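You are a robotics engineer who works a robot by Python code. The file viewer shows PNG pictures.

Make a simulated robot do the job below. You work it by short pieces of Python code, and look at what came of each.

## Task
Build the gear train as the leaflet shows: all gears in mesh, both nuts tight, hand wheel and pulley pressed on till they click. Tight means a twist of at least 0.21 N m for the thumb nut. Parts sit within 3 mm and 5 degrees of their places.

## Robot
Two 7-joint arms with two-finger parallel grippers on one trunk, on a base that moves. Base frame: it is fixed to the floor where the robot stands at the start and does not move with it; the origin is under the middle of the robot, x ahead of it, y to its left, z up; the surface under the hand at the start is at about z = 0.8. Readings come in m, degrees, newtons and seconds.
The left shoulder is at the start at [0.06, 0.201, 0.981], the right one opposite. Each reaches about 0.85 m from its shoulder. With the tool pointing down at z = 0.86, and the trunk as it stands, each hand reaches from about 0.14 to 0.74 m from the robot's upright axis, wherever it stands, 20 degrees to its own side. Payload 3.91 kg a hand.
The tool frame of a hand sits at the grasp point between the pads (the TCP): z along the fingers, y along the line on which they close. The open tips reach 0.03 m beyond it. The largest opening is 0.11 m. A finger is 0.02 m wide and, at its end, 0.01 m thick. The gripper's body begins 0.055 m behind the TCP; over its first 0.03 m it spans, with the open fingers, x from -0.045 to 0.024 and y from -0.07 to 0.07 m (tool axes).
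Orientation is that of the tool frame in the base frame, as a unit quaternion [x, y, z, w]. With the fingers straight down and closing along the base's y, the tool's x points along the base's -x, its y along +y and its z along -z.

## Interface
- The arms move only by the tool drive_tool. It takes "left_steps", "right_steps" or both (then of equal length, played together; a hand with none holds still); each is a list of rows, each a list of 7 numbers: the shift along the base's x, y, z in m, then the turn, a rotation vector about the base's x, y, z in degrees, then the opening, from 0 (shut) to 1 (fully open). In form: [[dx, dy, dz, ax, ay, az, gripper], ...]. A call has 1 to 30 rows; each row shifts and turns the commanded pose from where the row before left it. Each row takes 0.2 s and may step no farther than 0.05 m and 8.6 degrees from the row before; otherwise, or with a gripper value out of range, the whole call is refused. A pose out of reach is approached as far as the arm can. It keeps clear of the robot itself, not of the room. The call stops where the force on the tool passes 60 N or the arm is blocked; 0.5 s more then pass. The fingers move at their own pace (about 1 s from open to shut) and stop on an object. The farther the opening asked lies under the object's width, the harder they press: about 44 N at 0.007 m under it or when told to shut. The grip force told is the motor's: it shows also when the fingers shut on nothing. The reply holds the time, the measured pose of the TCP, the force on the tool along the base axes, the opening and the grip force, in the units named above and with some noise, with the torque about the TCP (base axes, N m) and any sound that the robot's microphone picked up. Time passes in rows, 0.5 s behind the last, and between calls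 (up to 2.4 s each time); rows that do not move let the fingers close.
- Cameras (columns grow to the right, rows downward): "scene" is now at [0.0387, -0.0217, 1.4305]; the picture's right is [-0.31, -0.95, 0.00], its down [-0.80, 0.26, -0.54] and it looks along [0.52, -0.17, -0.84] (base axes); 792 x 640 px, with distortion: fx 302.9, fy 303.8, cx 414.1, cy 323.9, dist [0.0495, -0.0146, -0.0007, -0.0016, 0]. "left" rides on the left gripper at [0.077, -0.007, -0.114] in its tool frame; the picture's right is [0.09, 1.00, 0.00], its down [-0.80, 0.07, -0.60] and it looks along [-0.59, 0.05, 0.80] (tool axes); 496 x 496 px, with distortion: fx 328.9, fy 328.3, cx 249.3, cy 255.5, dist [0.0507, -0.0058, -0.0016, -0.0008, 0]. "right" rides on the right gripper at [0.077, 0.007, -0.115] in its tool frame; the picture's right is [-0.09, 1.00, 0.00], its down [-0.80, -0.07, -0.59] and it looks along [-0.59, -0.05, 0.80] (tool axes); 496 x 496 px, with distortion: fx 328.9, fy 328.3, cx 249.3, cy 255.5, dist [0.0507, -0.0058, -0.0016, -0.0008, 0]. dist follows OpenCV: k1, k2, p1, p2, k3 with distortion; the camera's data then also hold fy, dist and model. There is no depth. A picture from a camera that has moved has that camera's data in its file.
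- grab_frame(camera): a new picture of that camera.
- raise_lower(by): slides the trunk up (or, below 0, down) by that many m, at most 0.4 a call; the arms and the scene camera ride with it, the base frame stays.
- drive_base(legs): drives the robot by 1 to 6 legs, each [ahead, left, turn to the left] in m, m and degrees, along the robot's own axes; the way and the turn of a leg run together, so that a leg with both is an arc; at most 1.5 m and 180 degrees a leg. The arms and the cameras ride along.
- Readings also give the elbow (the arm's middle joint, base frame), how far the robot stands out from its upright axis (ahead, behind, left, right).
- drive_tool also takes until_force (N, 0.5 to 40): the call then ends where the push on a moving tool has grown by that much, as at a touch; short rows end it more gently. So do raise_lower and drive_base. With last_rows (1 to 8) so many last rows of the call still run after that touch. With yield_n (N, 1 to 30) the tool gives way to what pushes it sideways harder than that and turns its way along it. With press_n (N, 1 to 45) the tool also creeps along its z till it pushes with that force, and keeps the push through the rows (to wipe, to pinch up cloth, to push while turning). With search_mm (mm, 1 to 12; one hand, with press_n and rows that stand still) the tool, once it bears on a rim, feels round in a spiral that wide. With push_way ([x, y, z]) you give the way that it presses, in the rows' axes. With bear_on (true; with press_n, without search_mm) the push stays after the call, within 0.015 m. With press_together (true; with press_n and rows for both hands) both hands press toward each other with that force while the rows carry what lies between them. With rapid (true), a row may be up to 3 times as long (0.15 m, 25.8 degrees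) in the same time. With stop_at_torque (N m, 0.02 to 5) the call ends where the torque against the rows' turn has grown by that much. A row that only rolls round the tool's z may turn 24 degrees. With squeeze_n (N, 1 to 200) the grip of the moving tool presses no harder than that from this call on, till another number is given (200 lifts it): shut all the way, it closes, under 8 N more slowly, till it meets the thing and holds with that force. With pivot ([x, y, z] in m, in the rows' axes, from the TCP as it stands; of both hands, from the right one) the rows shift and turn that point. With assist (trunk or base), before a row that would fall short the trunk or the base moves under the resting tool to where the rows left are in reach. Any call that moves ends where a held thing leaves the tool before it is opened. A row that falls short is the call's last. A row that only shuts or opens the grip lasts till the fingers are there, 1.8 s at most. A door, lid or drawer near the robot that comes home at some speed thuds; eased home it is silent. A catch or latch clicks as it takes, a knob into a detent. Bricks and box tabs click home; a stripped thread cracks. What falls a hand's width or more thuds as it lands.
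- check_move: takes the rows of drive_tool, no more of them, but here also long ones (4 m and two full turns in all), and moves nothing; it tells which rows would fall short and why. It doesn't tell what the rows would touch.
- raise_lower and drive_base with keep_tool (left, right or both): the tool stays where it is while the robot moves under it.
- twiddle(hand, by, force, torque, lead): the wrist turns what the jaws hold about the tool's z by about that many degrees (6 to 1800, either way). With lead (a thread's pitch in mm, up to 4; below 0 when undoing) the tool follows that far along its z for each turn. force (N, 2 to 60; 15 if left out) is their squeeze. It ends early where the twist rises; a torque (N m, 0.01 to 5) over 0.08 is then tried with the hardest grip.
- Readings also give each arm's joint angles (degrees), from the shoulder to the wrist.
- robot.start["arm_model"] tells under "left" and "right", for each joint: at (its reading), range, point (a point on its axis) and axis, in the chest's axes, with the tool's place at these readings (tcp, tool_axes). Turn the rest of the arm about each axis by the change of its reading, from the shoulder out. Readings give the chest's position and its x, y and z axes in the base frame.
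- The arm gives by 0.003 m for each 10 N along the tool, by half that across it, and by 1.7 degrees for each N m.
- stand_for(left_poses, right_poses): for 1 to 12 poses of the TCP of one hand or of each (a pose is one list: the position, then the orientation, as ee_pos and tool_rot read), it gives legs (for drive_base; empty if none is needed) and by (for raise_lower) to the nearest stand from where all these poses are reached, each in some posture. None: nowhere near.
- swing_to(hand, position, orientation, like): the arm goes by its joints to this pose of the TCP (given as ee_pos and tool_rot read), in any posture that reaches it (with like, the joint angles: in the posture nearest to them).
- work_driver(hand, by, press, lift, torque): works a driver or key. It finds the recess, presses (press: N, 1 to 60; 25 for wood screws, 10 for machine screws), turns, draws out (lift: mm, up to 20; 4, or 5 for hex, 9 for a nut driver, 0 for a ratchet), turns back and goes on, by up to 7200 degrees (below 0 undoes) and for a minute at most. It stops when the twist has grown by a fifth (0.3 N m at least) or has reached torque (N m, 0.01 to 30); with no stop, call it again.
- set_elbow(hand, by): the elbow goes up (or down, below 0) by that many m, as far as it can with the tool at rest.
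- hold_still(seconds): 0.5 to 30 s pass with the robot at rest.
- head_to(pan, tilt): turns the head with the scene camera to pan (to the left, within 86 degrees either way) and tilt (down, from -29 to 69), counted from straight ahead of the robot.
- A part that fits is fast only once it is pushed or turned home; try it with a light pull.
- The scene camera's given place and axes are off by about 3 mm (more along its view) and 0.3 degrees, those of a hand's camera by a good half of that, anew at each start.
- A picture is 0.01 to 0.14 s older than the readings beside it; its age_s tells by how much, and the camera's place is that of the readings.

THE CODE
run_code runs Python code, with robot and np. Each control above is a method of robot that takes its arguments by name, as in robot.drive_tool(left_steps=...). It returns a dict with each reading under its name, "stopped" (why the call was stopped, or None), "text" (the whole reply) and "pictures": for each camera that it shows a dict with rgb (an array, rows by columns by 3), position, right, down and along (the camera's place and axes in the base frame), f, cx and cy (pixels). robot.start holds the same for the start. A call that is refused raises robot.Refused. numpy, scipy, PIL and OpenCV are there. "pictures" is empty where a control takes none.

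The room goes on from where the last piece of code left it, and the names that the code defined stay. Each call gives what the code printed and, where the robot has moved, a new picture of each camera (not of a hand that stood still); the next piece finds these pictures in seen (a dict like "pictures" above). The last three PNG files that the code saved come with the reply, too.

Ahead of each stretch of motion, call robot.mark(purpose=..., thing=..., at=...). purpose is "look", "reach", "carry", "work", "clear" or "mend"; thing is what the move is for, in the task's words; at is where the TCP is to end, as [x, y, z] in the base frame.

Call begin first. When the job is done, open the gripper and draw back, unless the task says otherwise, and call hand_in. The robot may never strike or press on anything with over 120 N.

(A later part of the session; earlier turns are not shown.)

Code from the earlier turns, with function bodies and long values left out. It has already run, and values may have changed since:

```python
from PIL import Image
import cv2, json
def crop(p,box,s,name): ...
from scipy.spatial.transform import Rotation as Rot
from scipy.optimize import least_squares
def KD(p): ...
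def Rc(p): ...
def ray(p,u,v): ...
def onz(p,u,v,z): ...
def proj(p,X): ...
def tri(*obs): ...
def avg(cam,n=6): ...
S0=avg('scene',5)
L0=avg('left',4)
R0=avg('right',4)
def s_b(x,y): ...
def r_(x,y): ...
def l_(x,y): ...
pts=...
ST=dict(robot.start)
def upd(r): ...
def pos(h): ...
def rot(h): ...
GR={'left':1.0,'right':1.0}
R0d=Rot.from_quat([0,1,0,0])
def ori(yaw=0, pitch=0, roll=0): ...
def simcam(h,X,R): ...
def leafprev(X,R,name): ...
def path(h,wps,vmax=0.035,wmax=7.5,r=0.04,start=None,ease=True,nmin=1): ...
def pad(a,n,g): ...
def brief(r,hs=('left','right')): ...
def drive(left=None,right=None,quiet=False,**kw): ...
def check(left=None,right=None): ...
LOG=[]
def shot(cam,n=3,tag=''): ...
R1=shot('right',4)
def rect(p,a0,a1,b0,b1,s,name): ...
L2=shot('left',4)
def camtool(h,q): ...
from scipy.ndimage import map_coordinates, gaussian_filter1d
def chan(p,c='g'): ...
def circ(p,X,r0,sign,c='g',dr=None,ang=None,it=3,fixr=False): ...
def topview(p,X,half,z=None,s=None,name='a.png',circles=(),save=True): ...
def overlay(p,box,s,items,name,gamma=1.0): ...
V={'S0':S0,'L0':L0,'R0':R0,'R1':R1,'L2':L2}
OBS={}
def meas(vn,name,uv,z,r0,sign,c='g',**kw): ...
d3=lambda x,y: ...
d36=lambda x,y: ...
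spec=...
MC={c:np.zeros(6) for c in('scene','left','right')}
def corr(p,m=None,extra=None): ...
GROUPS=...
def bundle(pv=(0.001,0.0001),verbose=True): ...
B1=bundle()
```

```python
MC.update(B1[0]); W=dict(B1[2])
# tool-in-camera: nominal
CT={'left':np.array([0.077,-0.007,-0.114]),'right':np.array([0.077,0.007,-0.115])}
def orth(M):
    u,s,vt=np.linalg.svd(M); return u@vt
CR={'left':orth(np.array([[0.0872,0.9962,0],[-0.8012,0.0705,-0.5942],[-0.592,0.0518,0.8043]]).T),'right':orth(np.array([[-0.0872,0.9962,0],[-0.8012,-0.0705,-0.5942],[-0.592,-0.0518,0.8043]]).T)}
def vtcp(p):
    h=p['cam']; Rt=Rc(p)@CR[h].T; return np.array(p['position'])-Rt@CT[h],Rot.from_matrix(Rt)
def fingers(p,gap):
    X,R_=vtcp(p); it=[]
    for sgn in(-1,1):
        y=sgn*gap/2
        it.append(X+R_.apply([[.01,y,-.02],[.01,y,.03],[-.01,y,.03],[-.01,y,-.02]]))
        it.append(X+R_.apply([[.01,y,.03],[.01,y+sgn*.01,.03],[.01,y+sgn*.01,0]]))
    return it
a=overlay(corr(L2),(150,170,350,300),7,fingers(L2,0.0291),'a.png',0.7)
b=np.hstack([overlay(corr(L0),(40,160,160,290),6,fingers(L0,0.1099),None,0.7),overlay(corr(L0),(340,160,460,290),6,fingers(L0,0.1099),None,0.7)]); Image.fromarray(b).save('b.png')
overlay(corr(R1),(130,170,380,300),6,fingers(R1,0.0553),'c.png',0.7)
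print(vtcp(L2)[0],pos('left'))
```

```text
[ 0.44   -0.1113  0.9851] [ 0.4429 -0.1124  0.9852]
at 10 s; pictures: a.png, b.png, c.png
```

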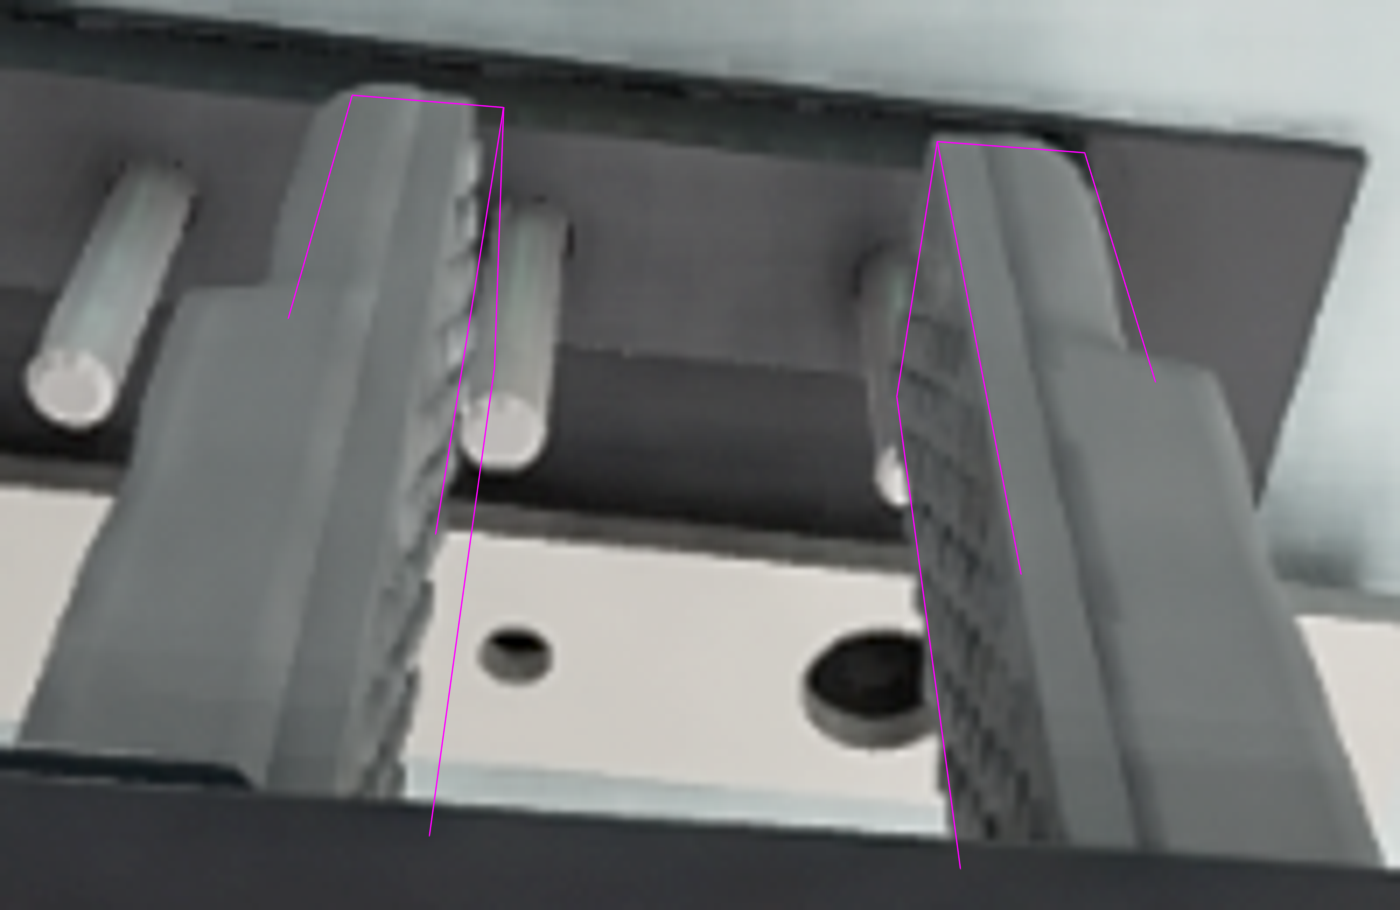

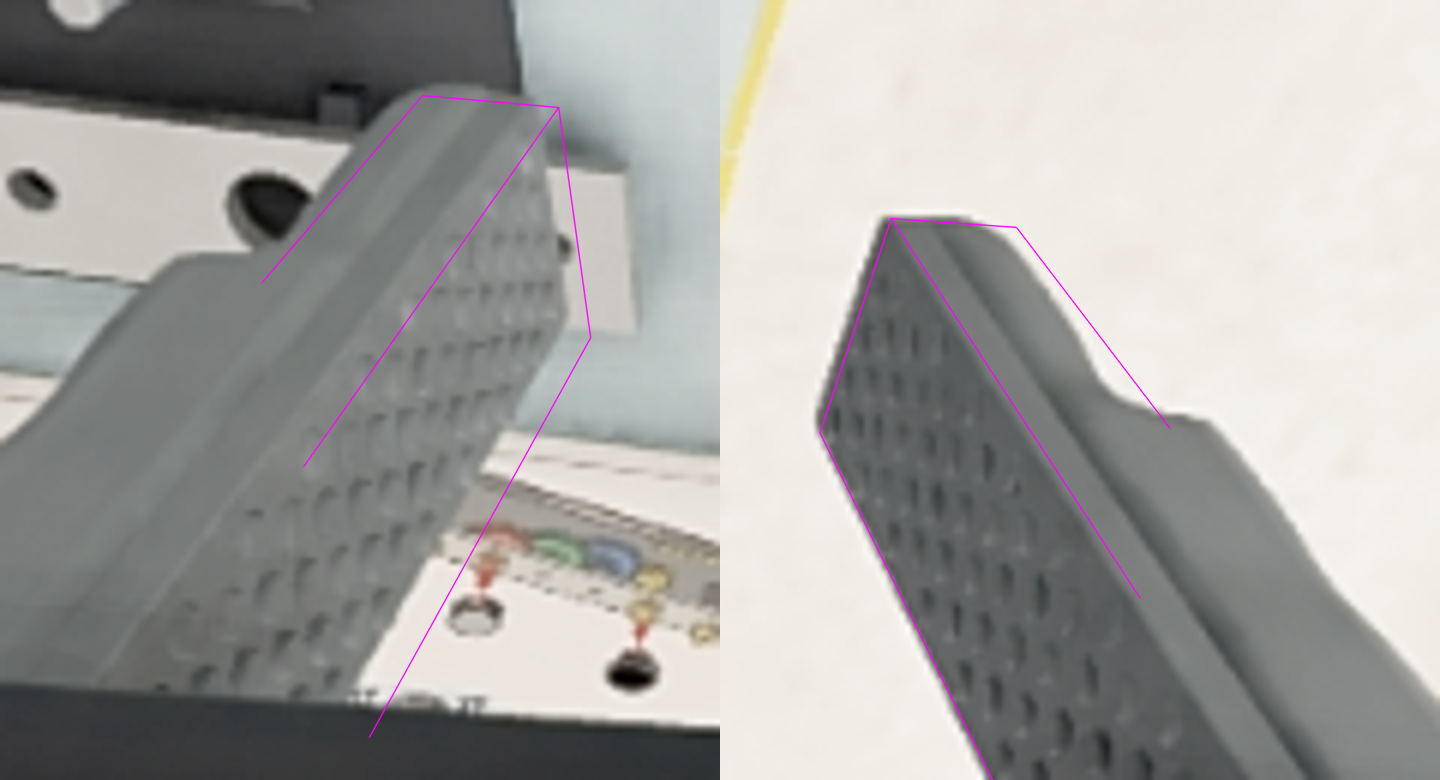

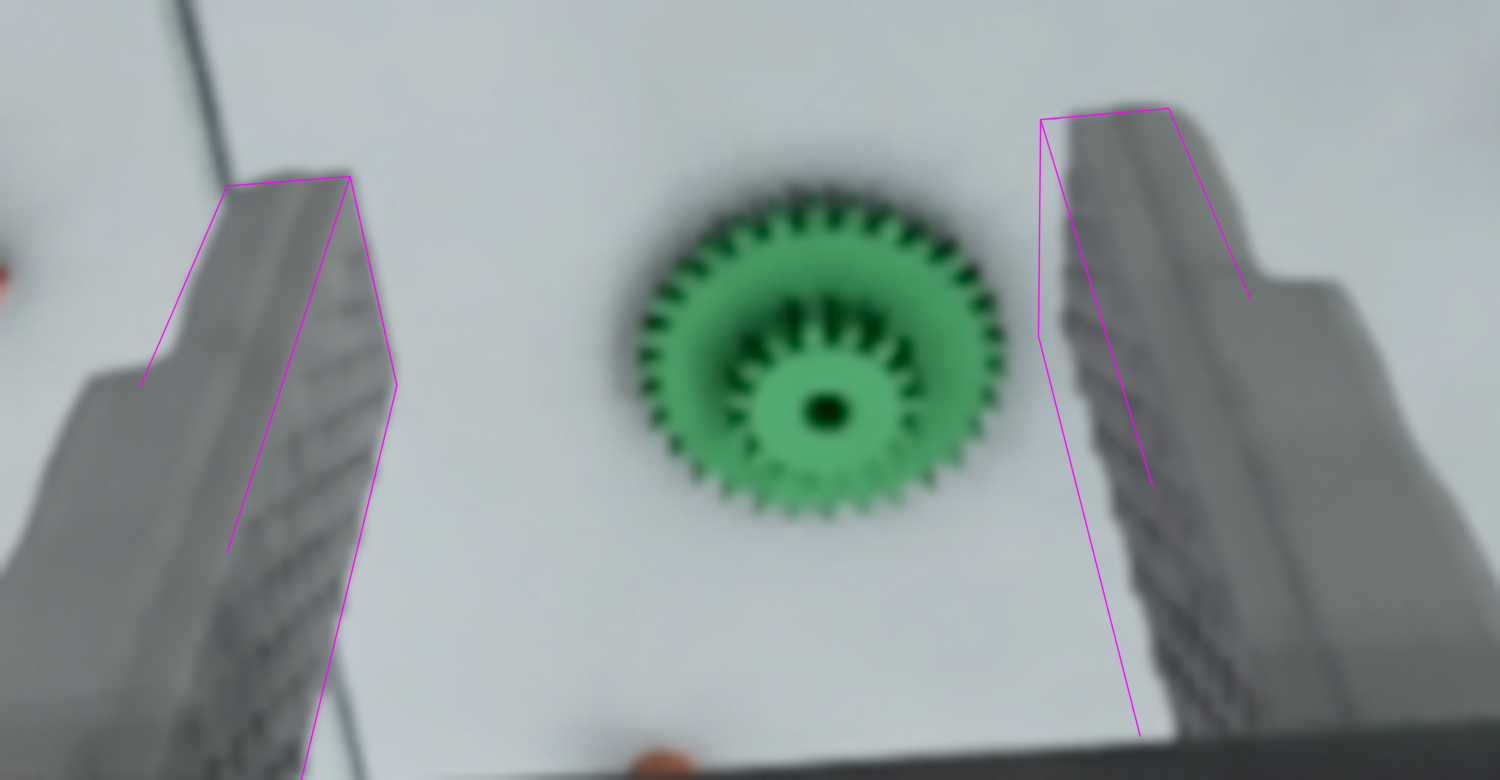

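```python
def up_(o,s,x,y): return np.array([o[0]+(x+.5)/s-.5,o[1]+(y+.5)/s-.5])
FO=[('L2',.0291,-1,1,up_((150,170),7,474,98)),('L2',.0291,1,1,up_((150,170),7,932,134)),('L2',.0291,1,-1,up_((150,170),7,897,385)),
('L0',.1099,-1,1,up_((40,160),6,537,100)),('L0',.1099,-1,-1,up_((40,160),6,569,320)),('L0',.1099,1,1,up_((340,160),6,165,217)),('L0',.1099,1,-1,up_((340,160),6,97,420)),
('R1',.0553,-1,1,up_((130,170),6,352,171)),('R1',.0553,-1,-1,up_((130,170),6,397,378)),('R1',.0553,1,1,up_((130,170),6,1068,113)),('R1',.0553,1,-1,up_((130,170),6,1062,322)),
('R0',.1099,-1,1,up_((0,0),3,397,609)),('R0',.1099,-1,-1,up_((0,0),3,431,707)),('R0',.1099,1,1,up_((0,0),3,1101,551)),('R0',.1099,1,-1,up_((0,0),3,1088,660))]
def bundle(pv=(0.001,0.0001),verbose=True,show=None):
    names=sorted({n for _,n in OBS if sum(1 for a,b in OBS if b==n)>1}); vs=sorted({v for v,n in OBS if n in names}); cams=['scene','left','right']
    X0=np.array([tri(*[(V[v],*OBS[v,n]) for v,m in OBS if m==n])[0] for n in names])
    idx={v:[i for i,n in enumerate(names) if (v,n) in OBS] for v in vs}; U={v:np.array([OBS[v,names[i]] for i in idx[v]]) for v in vs}
    TP={v:vtcp(V[v]) for v in {o[0] for o in FO}}
    def f(x,split=False):
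        fp=x[-3:]; x=x[:-3]
        m=x[:18].reshape(3,6); ex=x[18:18+6*len(vs)].reshape(-1,6); X=X0+x[18+6*len(vs):].reshape(-1,3)/1000; res=[];d={}
        for j,v in enumerate(vs):
            q=corr(V[v],m[cams.index(V[v]['cam'])],ex[j]); e_=np.atleast_2d(proj(q,X[idx[v]]))-U[v]; d[v]=e_
            res.append((e_/(0.3 if V[v]['cam']=='scene' else 0.15)).ravel())
        fe=[]
        for v in TP:
            q=corr(V[v],m[cams.index(V[v]['cam'])]); o=[a for a in FO if a[0]==v]
            Q=TP[v][0]+TP[v][1].apply([[sx*(.01+fp[1]/1000),sy*(g/2+fp[0]/1000),.03+fp[2]/1000] for _,g,sy,sx,_ in o])
            fe.append((proj(q,Q)-np.array([a[4] for a in o])).ravel())
        fe=np.concatenate(fe); res.append(fe/0.4); res.append(fp/np.array([1,1,0.5]))
        res.append((m/np.array([[3,3,4,.3,.3,.3],[1.7,1.7,2.3,.17,.17,.17],[1.7,1.7,2.3,.17,.17,.17]])).ravel())
        res.append((ex/np.array([pv[0]]*3+[pv[1]]*3)).ravel())
        for g in GROUPS:
            z=np.array([X[names.index(n),2] for n in g if n in names])
            if len(z): res.append((z-z.mean())/0.0001)
        if split: return m,ex,X,d,fp,fe
        return np.concatenate(res)
    s=least_squares(f,np.zeros(18+6*len(vs)+3*len(names)+3),loss='soft_l1',f_scale=2,x_scale='jac',max_nfev=25)
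    m,ex,X,d,fp,fe=f(s.x,True)
    if verbose:
        print('cost',s.cost,'finger',fp,'rms',np.sqrt((fe**2).mean())); print(np.round(m,2))
        for j,v in enumerate(vs): print(v,'rms',np.round(np.sqrt((d[v]**2).mean()),2),np.round(ex[j],2) if pv[0]>.01 else '')
        for n,x in zip(names,X):
            if show is None or n.startswith(show): print(n,x)
    return dict(zip(cams,m)),dict(zip(vs,ex)),dict(zip(names,X))
B1=bundle(); MC.update(B1[0]); W.update(B1[2])
B2=bundle((0.8,0.08),show=('hole','sh'))
```

```text
cost 62.3513383452252 finger [ 1.1024 -0.31   -0.5824] rms 0.39963207925693434
[[ 2.19 -3.1  -2.39 -0.76 -0.01  0.04]
 [ 0.44  2.33  0.08  0.19 -0.01  0.17]
 [-1.25 -1.05 -2.01  0.18  0.35  0.23]]
L0 rms 0.08 
L2 rms 0.06 
R0 rms 0.19 
R1 rms 0.21 
S0 rms 0.23 
blue [0.3442 0.2335 0.8283]
brH1 [ 0.582  -0.0718  0.8231]
brH2 [ 0.5802 -0.1279  0.8231]
brH3 [ 0.5783 -0.1841  0.8231]
brH4 [ 0.5763 -0.24    0.8231]
brH5 [ 0.574  -0.3051  0.8231]
green [ 0.4553 -0.4897  0.8234]
hole1 [ 0.3777 -0.0652  0.8214]
hole2 [ 0.376  -0.1213  0.8214]
hole3 [ 0.3741 -0.1775  0.8214]
hole4 [ 0.3725 -0.2335  0.8214]
nut1 [ 0.4568 -0.1147  0.8167]
nut2 [0.7331 0.1443 0.8167]
redtop [0.5505 0.0993 0.8494]
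scrFL [0.4233 0.017  0.8239]
scrFR [ 0.4125 -0.3182  0.8238]
scrNL [0.3374 0.0198 0.8238]
scrNR [ 0.3266 -0.3154  0.8238]
sh1 [ 0.5124 -0.079   0.8694]
sh2 [ 0.5108 -0.1289  0.8694]
sh3 [ 0.509  -0.1789  0.8694]
sh4 [ 0.5073 -0.2286  0.8694]
white1 [0.3578 0.1067 0.8141]
cost 32.32203723325625 finger [ 0.8924 -0.3611  0.0057] rms 0.26464374239827326
[[ 1.75 -1.73 -2.22 -0.6   0.09 -0.03]
 [ 0.9   1.4   0.97  0.   -0.12  0.03]
 [-0.17 -2.15 -0.36 -0.02 -0.    0.04]]
L0 rms 0.05 [-0.14  0.01 -0.5   0.02  0.03 -0.03]
L2 rms 0.04 [ 0.31 -0.74 -0.17 -0.05 -0.02 -0.01]
R0 rms 0.07 [-0.74  0.72  1.92  0.01 -0.01  0.03]
R1 rms 0.05 [ 0.52  0.14 -0.8   0.01 -0.01 -0.02]
S0 rms 0.21 [ 0.01 -0.13  0.14  0.    0.03 -0.  ]
hole1 [ 0.3788 -0.0664  0.8193]
hole2 [ 0.3771 -0.1226  0.8193]
hole3 [ 0.3753 -0.179   0.8193]
hole4 [ 0.3736 -0.2352  0.8193]
sh1 [ 0.5136 -0.0799  0.8681]
sh2 [ 0.5121 -0.13    0.8681]
sh3 [ 0.5105 -0.1802  0.8681]
sh4 [ 0.5088 -0.23    0.8681]
at 10 s; pictures: none, as the robot has not moved
```

```python
MC.update(B2[0]); W.update(B2[2]); EX=dict(B2[1])
def rdpose(h): return np.array(ST[h+'_ee_pos'],float),Rot.from_quat(ST[h+'_tool_rot'])
def ypr(R_): return np.round((R_*R0d.inv()).as_euler('ZYX',degrees=True),2)
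EST={'left':vtcp(corr(L2,np.zeros(6),EX['L2'])),'right':vtcp(corr(R1,np.zeros(6),EX['R1']))}
for h in EST: print(h,EST[h][0],ypr(EST[h][1]),ypr(rdpose(h)[1]))
def pos(h): return EST[h][0].copy()
def rot(h): return EST[h][1]
HIST=[]
def drive(left=None,right=None,quiet=False,**kw):
    n=max(len(left or []),len(right or [])); r=None; rows={}
    if left: rows['left']=pad(left,n,GR['left'])
    if right: rows['right']=pad(right,n,GR['right'])
    for i in range(0,n,30):
        before={h:rdpose(h) for h in rows}
        r=upd(robot.drive_tool(**{h+'_steps':v[i:i+30] for h,v in rows.items()},**kw))
        for h,v in rows.items():
            A=np.array(v[i:i+30],float); GR[h]=A[-1,6]; X,R_=EST[h]; now=rdpose(h)
            dR=Rot.identity()
            for a in A: dR=Rot.from_rotvec(np.radians(a[3:6]))*dR
            d=A[:,:3].sum(0); dr=now[0]-before[h][0]
            HIST.append((h,d,dr,now[0]))
            if r.get('stopped') or any(k in kw for k in('press_n','yield_n','pivot')) or np.linalg.norm(d-dr)>0.006:
                EST[h]=(X+dr,now[1]*before[h][1].inv()*R_)
            else:
                X=X+d; R_=dR*R_; g=min(0.5,np.linalg.norm(d)/0.8+dR.magnitude()/3)
                EST[h]=(X+g*(now[0]-X),Rot.from_rotvec(g*(now[1]*R_.inv()).as_rotvec())*R_)
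            if not quiet: print('   cmd',np.round(d*1000,1),'read',np.round(dr*1000,1),'est',EST[h][0],ypr(EST[h][1]))
        if r.get('stopped'): break
    if not quiet: brief(r,list(rows))
    return r
def brief(r,hs=('left','right')):
    if r.get('stopped'): print('STOPPED:',r['stopped'])
    for h in hs:
        if h+'_ee_pos' in r:
            print(h,'t',r.get('time'),'pos',r[h+'_ee_pos'],'ypr',ypr(Rot.from_quat(r[h+'_tool_rot'])),'F',r.get(h+'_mean force',r[h+'_force']),'M',r[h+'_moment'],'gap',r[h+'_finger_gap'],'gf',r[h+'_grip_force'])
    known=('time','left_','right_','trunk','robot x','stands out','chest','head pan','left joints allow','right joints allow')
    for ln in r['text'].split('\n'):
        if ln and not ln.startswith(known): print('  |',ln)
def shot(cam,n=3,tag=''):
    q=avg(cam,n); q['cam']=cam; q['tag']=tag
    if cam!='scene':
        q['est']=EST[cam]; q['rd']=rdpose(cam); q['gap']=ST[cam+'_finger_gap']; X,R_=vtcp(q)
        print('   cam-tcp',X,ypr(R_),'| minus est',np.round((X-EST[cam][0])*1000,1),'| minus read',np.round((X-q['rd'][0])*1000,1))
    LOG.append(q); return q
def camat(p,X,R_):
    """true camera of picture p if the tool is at X,R_"""
    h=p['cam']; q=dict(p); M=R_.as_matrix(); q['position']=X+M@CT[h]; q['right'],q['down'],q['along']=(M@CR[h]).T
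    q=corr(q); q['tool']=(X,R_); return q
def ecam(p): return camat(p,*p['est'])
s=W['sh1']; print(s)
r=drive(path('left',[([s[0],s[1],0.935],ori(0)),([s[0],s[1],0.876],ori(0))],r=0.03,vmax=0.025))
L3=shot('left',3)
q=ecam(L3); overlay(q,(140,90,360,300),5,[(s,.005),([s[0],s[1],.825],.005)]+fingers(corr(q,-MC['left']),L3['gap']+.0018),'a.png',0.7)
```

```text
left [ 0.4404 -0.1121  0.9849] [-0.13 -0.02 -0.37] [-0.11 -0.   -0.34]
right [ 0.3083 -0.5003  1.0504] [ 0.18 -0.03 -0.23] [ 0.23 -0.11 -0.23]
[ 0.5136 -0.0799  0.8681]
   cmd [  73.2   32.2 -108.9] read [  71.5   33.1 -109.6] est [ 0.5137 -0.0798  0.8759] [-0.02 -0.02  0.02]
left t 12.7 pos [0.5144, -0.0793, 0.8756] ypr [-0.11 -0.11  0.11] F [-0.8, 1.2, 0.0] M [-0.01, 0.0, -0.01] gap 0.0291 gf 0.2
   cam-tcp [ 0.5141 -0.0791  0.8769] [-0.02 -0.14  0.23] | minus est [0.4 0.7 1. ] | minus read [-0.3  0.2  1.3]
at 13 s; pictures: scene, left, a.png
```

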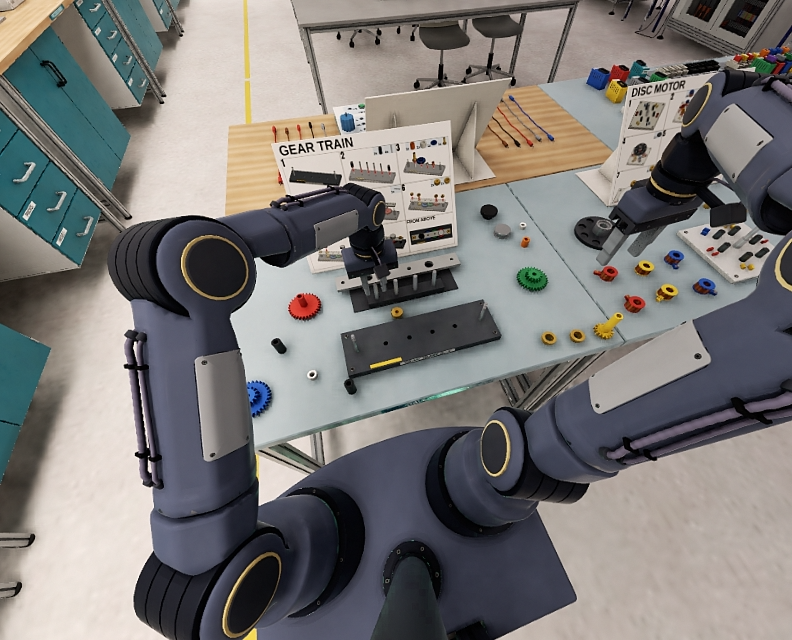

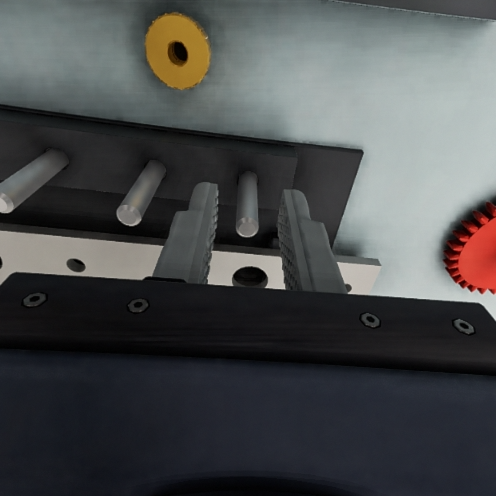

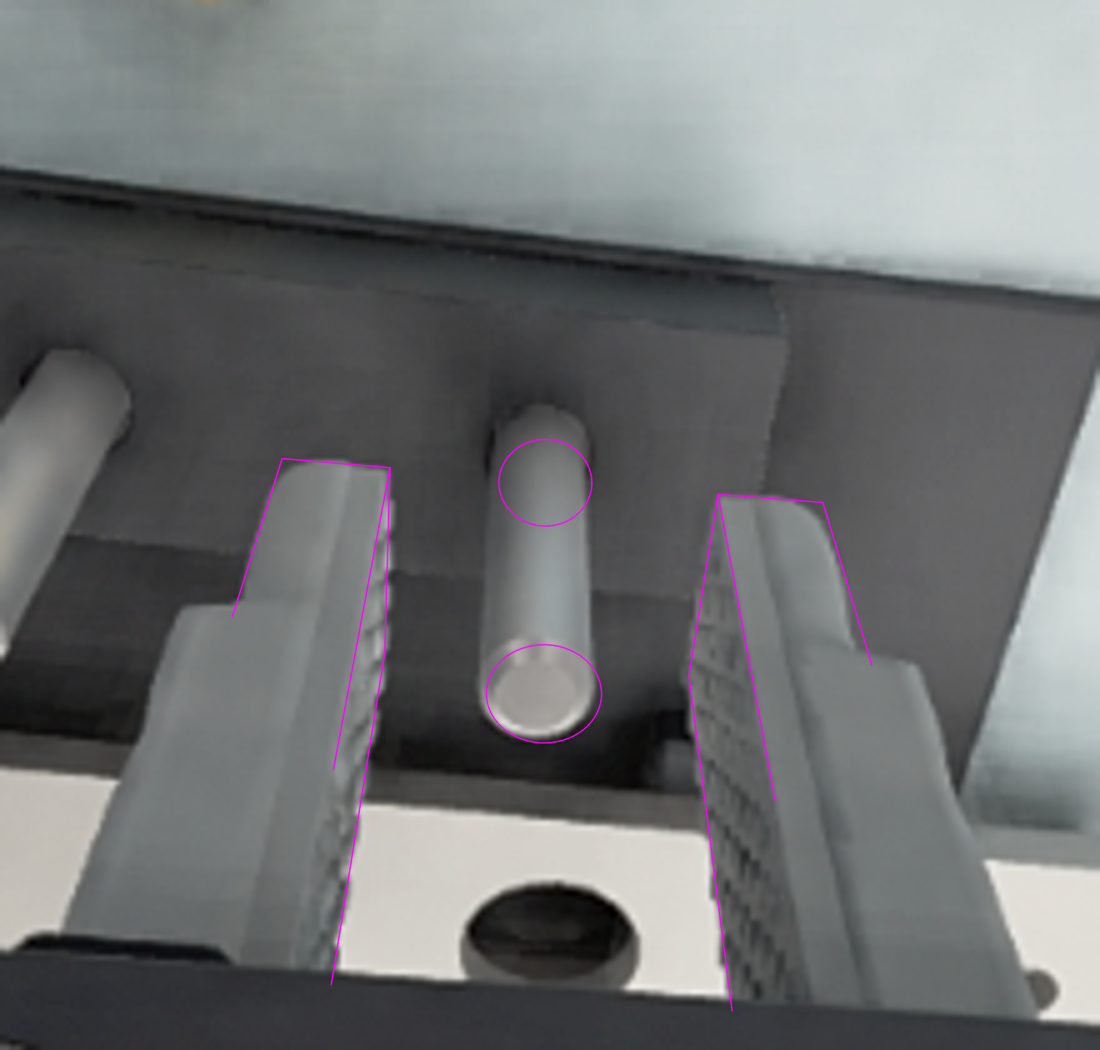

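```python
FE={'hole':(.0051,1,'g'),'scr':(.0024,1,'g'),'nut':(.0139,-1,'y'),'brH1':(.0118,1,'g'),'brH4':(.0118,1,'g'),'brH5':(.0044,1,'g'),'brH0':(.0044,1,'g'),'brH':(.0054,1,'g'),'sh':(.005,-1,'g')}
def fspec(k,h):
    r0,sg,c=[v for a,v in FE.items() if k.startswith(a)][0]
    if h=='right' and c=='g': r0-=sg*0.0004
    return r0,sg,c
def locate(p,names,setest=True,sp=(1.5,0.12),extra=(),store=None):
    X0,R0_=p['est']; q=ecam(p); ob=[]
    for k in names:
        r0,sg,c=fspec(k,p['cam']); C,r_,e_=circ(q,W[k],r0,sg,c,dr=max(.002,r0*.3)); ob.append((k,W[k],proj(q,C),C,r_,e_))
    for k,X,uv in extra: ob.append((k,np.array(X),np.array(uv),onz(q,*uv,X[2]),0,0))
    if store:
        V[store]=p
        for o in ob: OBS[store,o[0]]=o[2]
    Xs=np.array([o[1] for o in ob]); U=np.array([o[2] for o in ob])
    ps=lambda x:(X0+x[:3]/1000,Rot.from_rotvec(np.radians(x[3:]))*R0_)
    f=lambda x:np.r_[((np.atleast_2d(proj(camat(p,*ps(x)),Xs))-U)/0.3).ravel(),x[:3]/sp[0],x[3:]/sp[1]]
    s=least_squares(f,np.zeros(6),loss='soft_l1',f_scale=2)
    res=np.atleast_2d(proj(camat(p,*ps(s.x)),Xs))-U
    for o,e2 in zip(ob,res): print('   ',o[0],'off mm',np.round((o[3]-o[1])[:2]*1000,2),'r',round(o[4]*1000,2),'fit',round(o[5],2),'res px',np.round(e2,2))
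    print('    pose corr',np.round(s.x,2),'->',ps(s.x)[0],ypr(ps(s.x)[1]))
    p['est']=ps(s.x)
    if setest: EST[p['cam']]=p['est']
    return ecam(p)
q=locate(L3,['nut1','sh1','sh2','brH3'],store='L3')
C,r_,e_=circ(q,W['sh1'],.005,-1); d=C-pos('left'); print('shaft rel',d*1000)
robot.mark(purpose='reach',thing='first shaft',at=list(map(float,pos('left'))))
r=drive([[float(d[0]),float(d[1]),0,0,0,0,0.2],[0,0,0,0,0,0,0]])
r=drive([[0,0,0,0,0,0,0]]*2) if r['left_grip_force']<30 else r
```

```text
nut1 off mm [-0.57 -0.71] r 14.12 fit 0.11 res px [0.02 0.13]
    sh1 off mm [-0.72 -0.77] r 5.05 fit 0.08 res px [0.15 0.01]
    sh2 off mm [-0.61 -0.54] r 5.07 fit 0.09 res px [-0.05 -0.08]
    brH3 off mm [-0.68 -0.19] r 5.6 fit 0.08 res px [-0.17 -0.07]
    pose corr [ 0.5   0.69  0.35 -0.03 -0.04 -0.1 ] -> [ 0.5142 -0.0791  0.8763] [-0.12 -0.06 -0.01]
shaft rel [-0.6413 -0.8668 -8.2297]
   cmd [-0.6 -0.9  0. ] read [-0.1 -2.   0.1] est [ 0.5136 -0.08    0.8763] [-0.12 -0.06 -0.01]
left t 13.5 pos [0.5143, -0.0813, 0.8757] ypr [-0.11 -0.11  0.23] F [-0.5, -0.4, 0.0] M [-0.03, 0.02, 0.01] gap 0.0084 gf 44.0
at 14 s; pictures: scene, left
```

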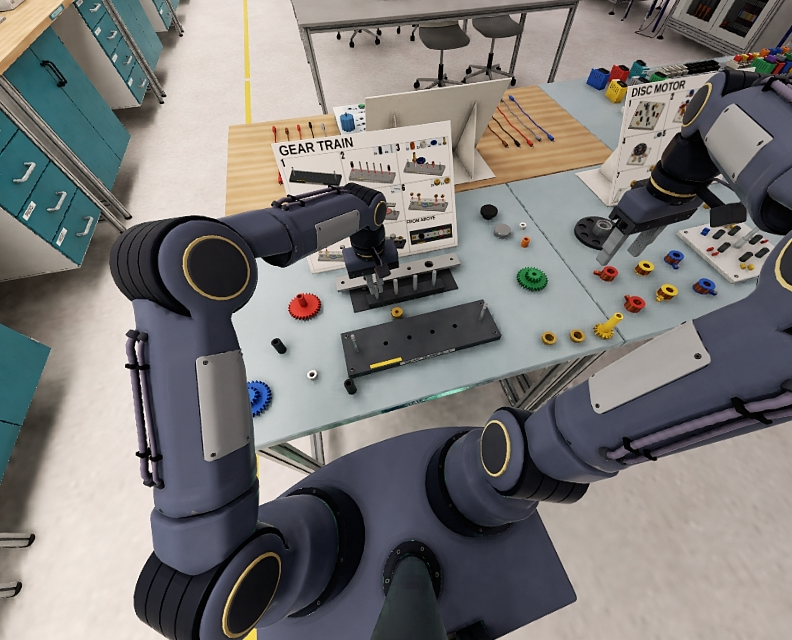

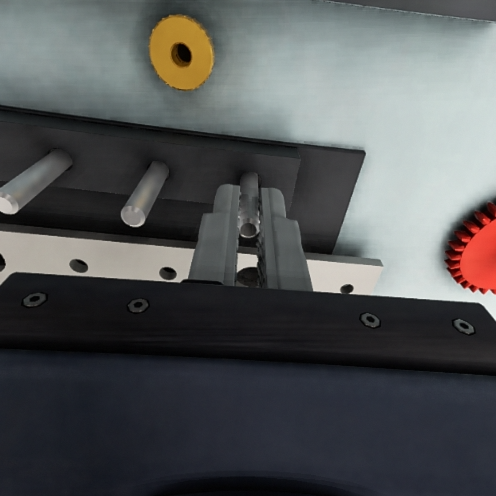

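```python
def drive(left=None,right=None,quiet=False,**kw):
    n=max(len(left or []),len(right or [])); r=None; rows={}
    if left: rows['left']=pad(left,n,GR['left'])
    if right: rows['right']=pad(right,n,GR['right'])
    for i in range(0,n,30):
        before={h:rdpose(h) for h in ('left','right')}
        r=upd(robot.drive_tool(**{h+'_steps':v[i:i+30] for h,v in rows.items()},**kw))
        track(before)
        for h,v in rows.items():
            A=np.array(v[i:i+30],float); GR[h]=A[-1,6]; d=A[:,:3].sum(0); dr=rdpose(h)[0]-before[h][0]
            HIST.append((h,d,dr,rdpose(h)[0],kw))
            if not quiet: print('   cmd',np.round(d*1000,1),'read',np.round(dr*1000,1),'est',EST[h][0],ypr(EST[h][1]))
        if r.get('stopped'): break
    if not quiet: brief(r,list(rows))
    return r
def track(before):
    for h in before:
        X,R_=EST[h]; now=rdpose(h); dr=now[0]-before[h][0]; dR=now[1]*before[h][1].inv()
        X=X+dr; R_=dR*R_; g=min(0.6,np.linalg.norm(dr)/0.5+dR.magnitude()/3)
        EST[h]=(X+g*(now[0]-X),Rot.from_rotvec(g*(now[1]*R_.inv()).as_rotvec())*R_)
def call(fn,hs,**kw):
    before={h:rdpose(h) for h in ('left','right')}; r=upd(fn(**kw)); track(before); brief(r,hs); return r
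L4=shot('left',2); q=locate(L4,['nut1','sh2','brH3','brH2'],store='L4')
h1=W['hole1']; p0=pos('left')
robot.mark(purpose='carry',thing='first shaft',at=[float(h1[0]),float(h1[1]),0.876])
r=drive(path('left',[(p0+[0,0,0.055],ori(0)),([h1[0],h1[1],0.93],ori(0)),([h1[0],h1[1],0.903],ori(0))],r=0.022,vmax=0.025))
L5=shot('left',3); q=locate(L5,['hole2','hole3','scrFL'],store='L5')
X=pos('left')
overlay(q,(170,90,330,260),7,[(h1,.0052),(X+[0,0,-.008],.005),(X+[0,0,-.072],.005)],'a.png',0.7)
```

```text
cam-tcp [ 0.5141 -0.0803  0.8778] [-0.17 -0.13  0.23] | minus est [ 0.5 -0.3  1.5] | minus read [-0.2  1.   2.1]
    nut1 off mm [-0.29  0.76] r 14.11 fit 0.12 res px [0.   0.04]
    sh2 off mm [-0.24  0.78] r 5.04 fit 0.07 res px [-0.02 -0.04]
    brH3 off mm [-0.27  0.85] r 5.63 fit 0.06 res px [-0.07 -0.02]
    brH2 off mm [-0.32  0.76] r 5.64 fit 0.07 res px [0.07 0.03]
    pose corr [ 0.27 -0.78  0.01 -0.   -0.02 -0.01] -> [ 0.5139 -0.0808  0.8763] [-0.14 -0.08 -0.01]
   cmd [-135.    14.4   26.7] read [-134.9   16.    27.9] est [ 0.3791 -0.0649  0.904 ] [ 0.33 -0.09  0.06]
left t 16.1 pos [0.3794, -0.0653, 0.9036] ypr [ 0.34 -0.12  0.23] F [-0.5, -0.2, -0.3] M [0.01, -0.01, 0.01] gap 0.0084 gf 43.8
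   cam-tcp [ 0.3787 -0.0654  0.9046] [ 0.41 -0.06  0.17] | minus est [-0.4 -0.5  0.6] | minus read [-0.7 -0.1  1. ]
    hole2 off mm [1.42 0.19] r 5.33 fit 0.05 res px [-0.02  0.09]
    hole3 off mm [ 1.42 -0.12] r 5.33 fit 0.07 res px [ 0.   -0.02]
    scrFL off mm [2.01 0.95] r 2.54 fit 0.06 res px [ 0.01 -0.12]
    pose corr [-1.09 -0.4  -1.1  -0.03  0.02  0.05] -> [ 0.378  -0.0653  0.9029] [ 0.37 -0.07  0.03]
at 16 s; pictures: scene, left, a.png
```

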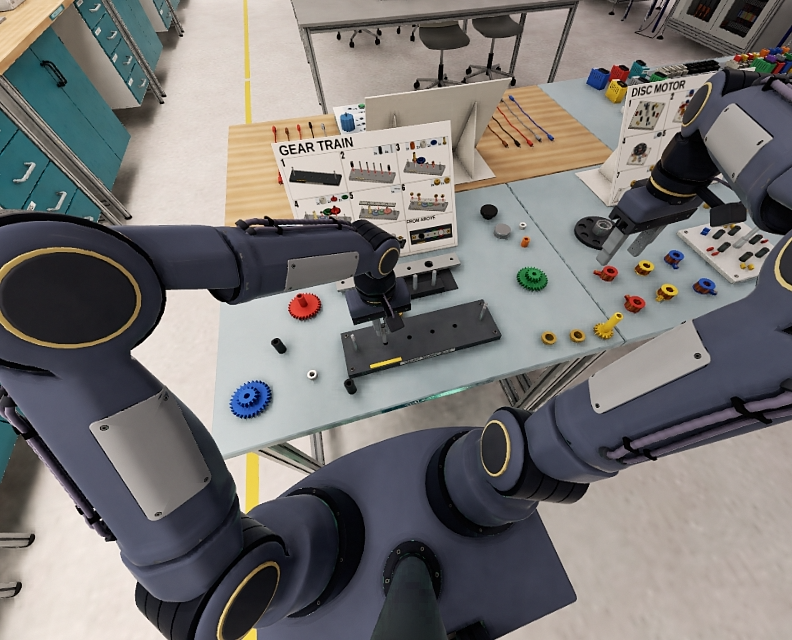

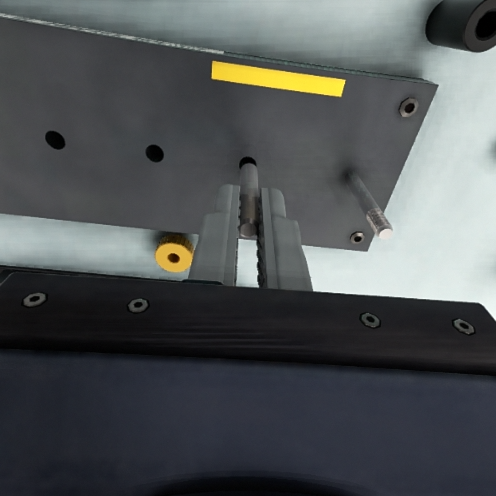

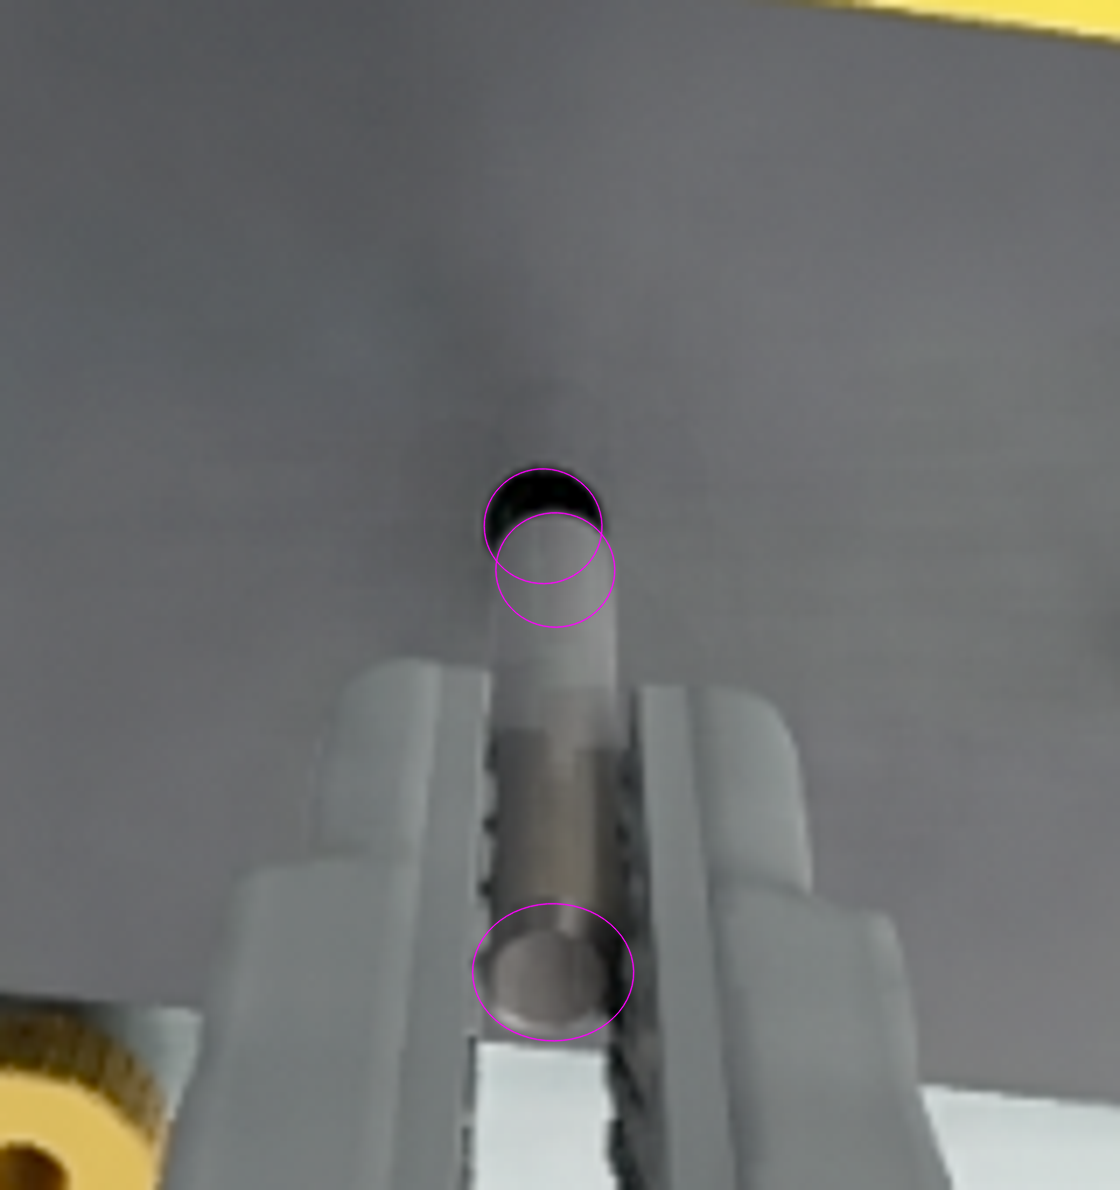

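```python
def down(h,dxy,dz,lead=0.005,step=0.004,f=8,g=None,**kw):
    g=GR[h] if g is None else g
    rows=[[dxy[0]/2,dxy[1]/2,-lead/2,0,0,0,g]]*2 if lead else []
    n=int(np.ceil((dz-lead)/step)); rows+=[[0,0,-(dz-lead)/n,0,0,0,g]]*n
    rows=[[float(x) for x in a] for a in rows]
    return drive(**{h:rows},until_force=f,**kw)
d=h1[:2]-(pos('left')[:2]+[-.0003,-.0002]); print(d)
r=down('left',d,0.032)
```

```text
[ 0.0011 -0.0008]
   cmd [  1.1  -0.8 -32. ] read [  0.3  -0.5 -27.3] est [ 0.3784 -0.0658  0.8757] [0.37 0.04 0.04]
STOPPED: stopped in row 9 (left hand): the force on the tool changed by as much as was asked; the commanded pose now lies on the row's line, as far along as the tool got
left t 18.6 pos [0.3797, -0.0658, 0.8763] ypr [ 0.34 -0.    0.23] F [-0.9, 0.2, -0.3] M [0.03, 0.01, 0.01] gap 0.0084 gf 44.2
  | stopped in row 9 (left hand): the force on the tool changed by as much as was asked; the commanded pose now lies on the row's line, as far along as the tool got
at 19 s; pictures: scene, left
```

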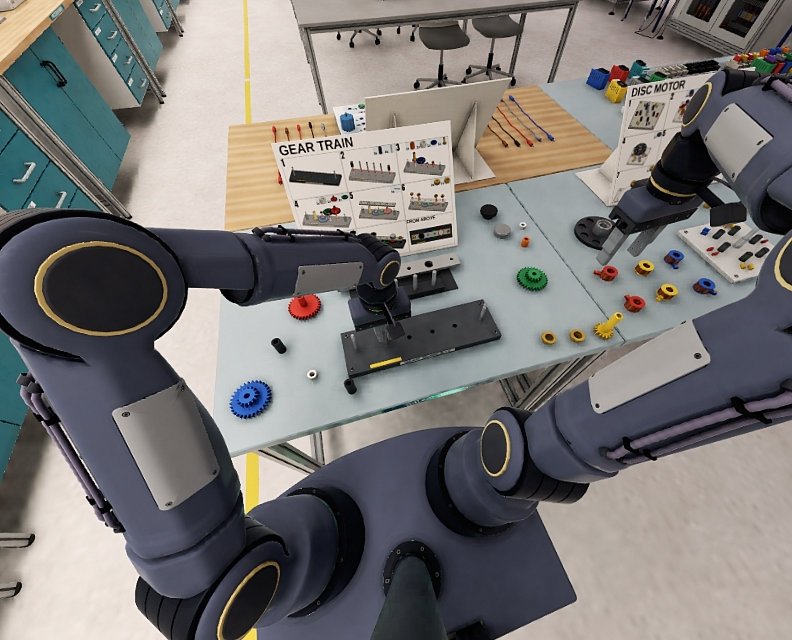

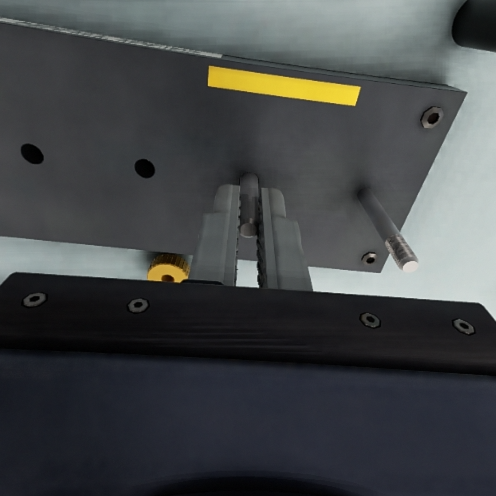

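```python
L6=shot('left',2); q=locate(L6,['hole2','hole3','scrFL','scrNL'],store='L6')
def mark(p,t,at): robot.mark(purpose=p,thing=t,at=[float(x) for x in at])
def opn(h,g,**kw): return drive(**{h:[[0,0,0,0,0,0,float(g)]]},**kw)
def next_shaft(k,name):
    p0=pos('left'); s=W[k]
    mark('clear','shaft',p0+[0,0,.04]); opn('left',0.25,quiet=True)
    mark('reach',name,[s[0],s[1],0.876])
    return drive(path('left',[([p0[0],p0[1],0.925],ori(0)),([s[0],s[1],0.925],ori(0)),([s[0],s[1],0.876],ori(0))],r=0.025,vmax=0.028))
r=next_shaft('sh2','second shaft')
L7=shot('left',2); q=locate(L7,['nut1','sh2','sh3','brH5'],store='L7')
print((W['sh2']-pos('left'))*1000)
```

```text
cam-tcp [ 0.3798 -0.0658  0.8778] [ 0.48 -0.03  0.28] | minus est [1.4 0.  2.1] | minus read [0.1 0.  1.5]
    hole2 off mm [-1.34  0.59] r 5.26 fit 0.06 res px [0.06 0.14]
    hole3 off mm [-1.23  0.92] r 5.26 fit 0.07 res px [-0.04 -0.08]
    scrFL off mm [-1.52 -0.1 ] r 2.52 fit 0.07 res px [0.02 0.04]
    scrNL off mm [-1.03 -0.04] r 2.52 fit 0.05 res px [-0.04 -0.05]
    pose corr [ 0.88 -0.36  0.85 -0.01 -0.02  0.01] -> [ 0.3793 -0.0662  0.8765] [0.38 0.02 0.03]
   cmd [132.5 -63.7  -0.2] read [132.1 -64.5  -0.8] est [ 0.5118 -0.1307  0.8753] [ 0.02  0.02 -0.26]
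left t 21.8 pos [0.5121, -0.1304, 0.8752] ypr [ 0.    0.   -0.11] F [-0.3, -0.5, 0.8] M [0.02, -0.01, -0.01] gap 0.0274 gf 0.0
   cam-tcp [ 0.5139 -0.1288  0.878 ] [-0.07 -0.01 -0.16] | minus est [2.1 1.8 2.6] | minus read [1.8 1.6 2.8]
    nut1 off mm [-0.67 -0.68] r 14.04 fit 0.09 res px [-0.25  0.04]
    sh2 off mm [-0.81 -0.76] r 5.03 fit 0.07 res px [0.33 0.13]
    sh3 off mm [-0.6 -0.5] r 5.08 fit 0.08 res px [0.01 0.02]
    brH5 off mm [0. 0.] r 4.4 fit 0.0 res px [-0.1  -0.27]
    pose corr [ 0.6   0.61  0.26 -0.04  0.04 -0.21] -> [ 0.5124 -0.1301  0.8756] [-0.19  0.06 -0.3 ]
[-0.321   0.056  -7.5582]
at 22 s; pictures: scene, left
```

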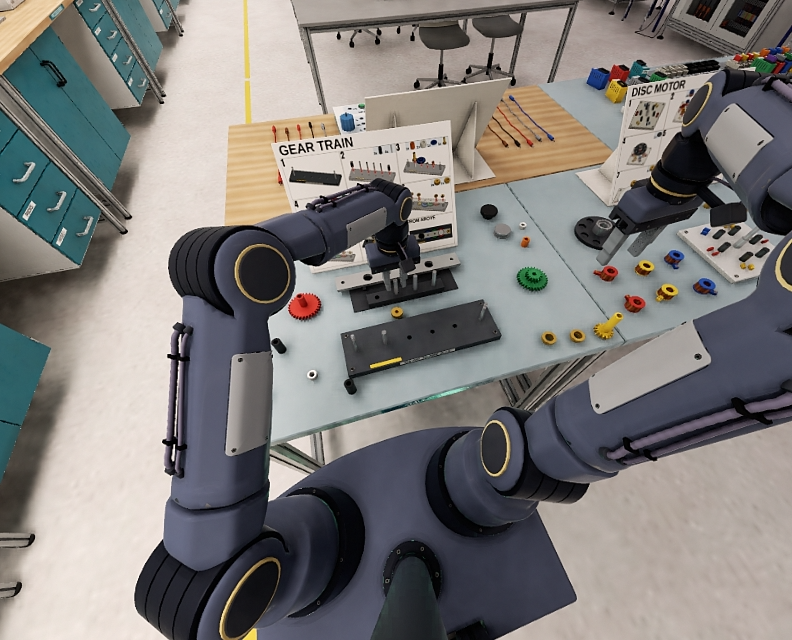

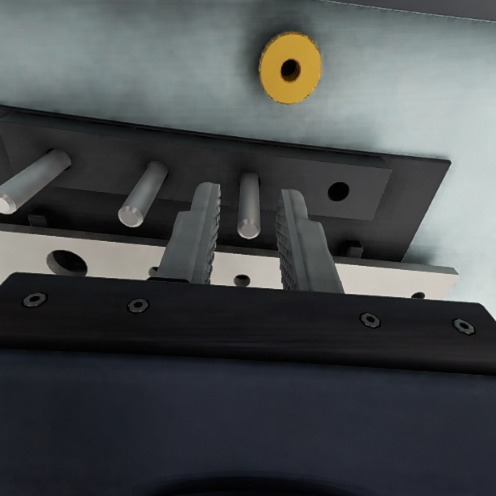

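```python
del OBS['L7','brH5']
_loc=locate
def locate(p,names,**kw):
    q=ecam(p); ok=[]
    for k in names:
        u=proj(q,W[k])
        if 6<u[0]<490 and 6<u[1]<280: ok.append(k)
        else: print('    (out of view',k,')')
    return _loc(p,ok,**kw)
def shut(h,**kw):
    r=drive(**{h:[[0,0,0,0,0,0,0]]},quiet=True,**kw); brief(r,[h]); return r
def carry_shaft(k,hk,name):
    off=W[k]-pos('left'); shut('left'); h1=W[hk]; p0=pos('left'); off=np.array([W[k][0]-p0[0],-0.0002])
    mark('carry',name,[h1[0],h1[1],0.876])
    drive(path('left',[(p0+[0,0,0.05],ori(0)),([h1[0]-off[0],h1[1],0.926],ori(0)),([h1[0]-off[0],h1[1],0.902],ori(0))],r=0.02,vmax=0.025))
    return off
off=carry_shaft('sh2','hole2','second shaft')
L8=shot('left',2); q=locate(L8,['hole3','hole4','scrFL','scrNL'],store='L8')
X=pos('left')+[off[0],off[1],0]
overlay(q,(170,90,330,260),6,[(W['hole2'],.0052),(X+[0,0,-.008],.005),(X+[0,0,-.072],.005)],'a.png',0.7); print(off,(W['hole2']-X)*1000)
```

```text
left t 22.6 pos [0.5122, -0.1313, 0.8756] ypr [ 0.    0.   -0.11] F [0.17, 0.04, -0.01] M [0.04, -0.02, -0.01] gap 0.0084 gf 44.3
   cmd [-134.9    8.3   26. ] read [-135.6    9.2   25.1] est [ 0.3768 -0.1219  0.901 ] [-0.13 -0.07  0.32]
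left t 25.2 pos [0.3766, -0.1221, 0.9007] ypr [-0.   -0.11  0.46] F [-0.4, -0.3, -1.3] M [-0.01, 0.01, 0.01] gap 0.0084 gf 44.5
   cam-tcp [ 0.3756 -0.122   0.902 ] [-0.11 -0.02  0.43] | minus est [-1.2 -0.1  1. ] | minus read [-1.   0.1  1.3]
    (out of view scrNL )
    hole3 off mm [ 0.5  -0.04] r 5.3 fit 0.07 res px [-0.18 -0.01]
    hole4 off mm [ 0.42 -0.3 ] r 5.27 fit 0.06 res px [0.12 0.03]
    scrFL off mm [ 0.83 -0.01] r 2.54 fit 0.06 res px [ 0.06 -0.04]
    pose corr [-0.47  0.05 -0.26  0.02  0.    0.08] -> [ 0.3763 -0.1218  0.9007] [-0.06 -0.07  0.34]
[-0.0004 -0.0002] [  1.225   -0.6419 -81.4517]
at 25 s; pictures: scene, left, a.png
```

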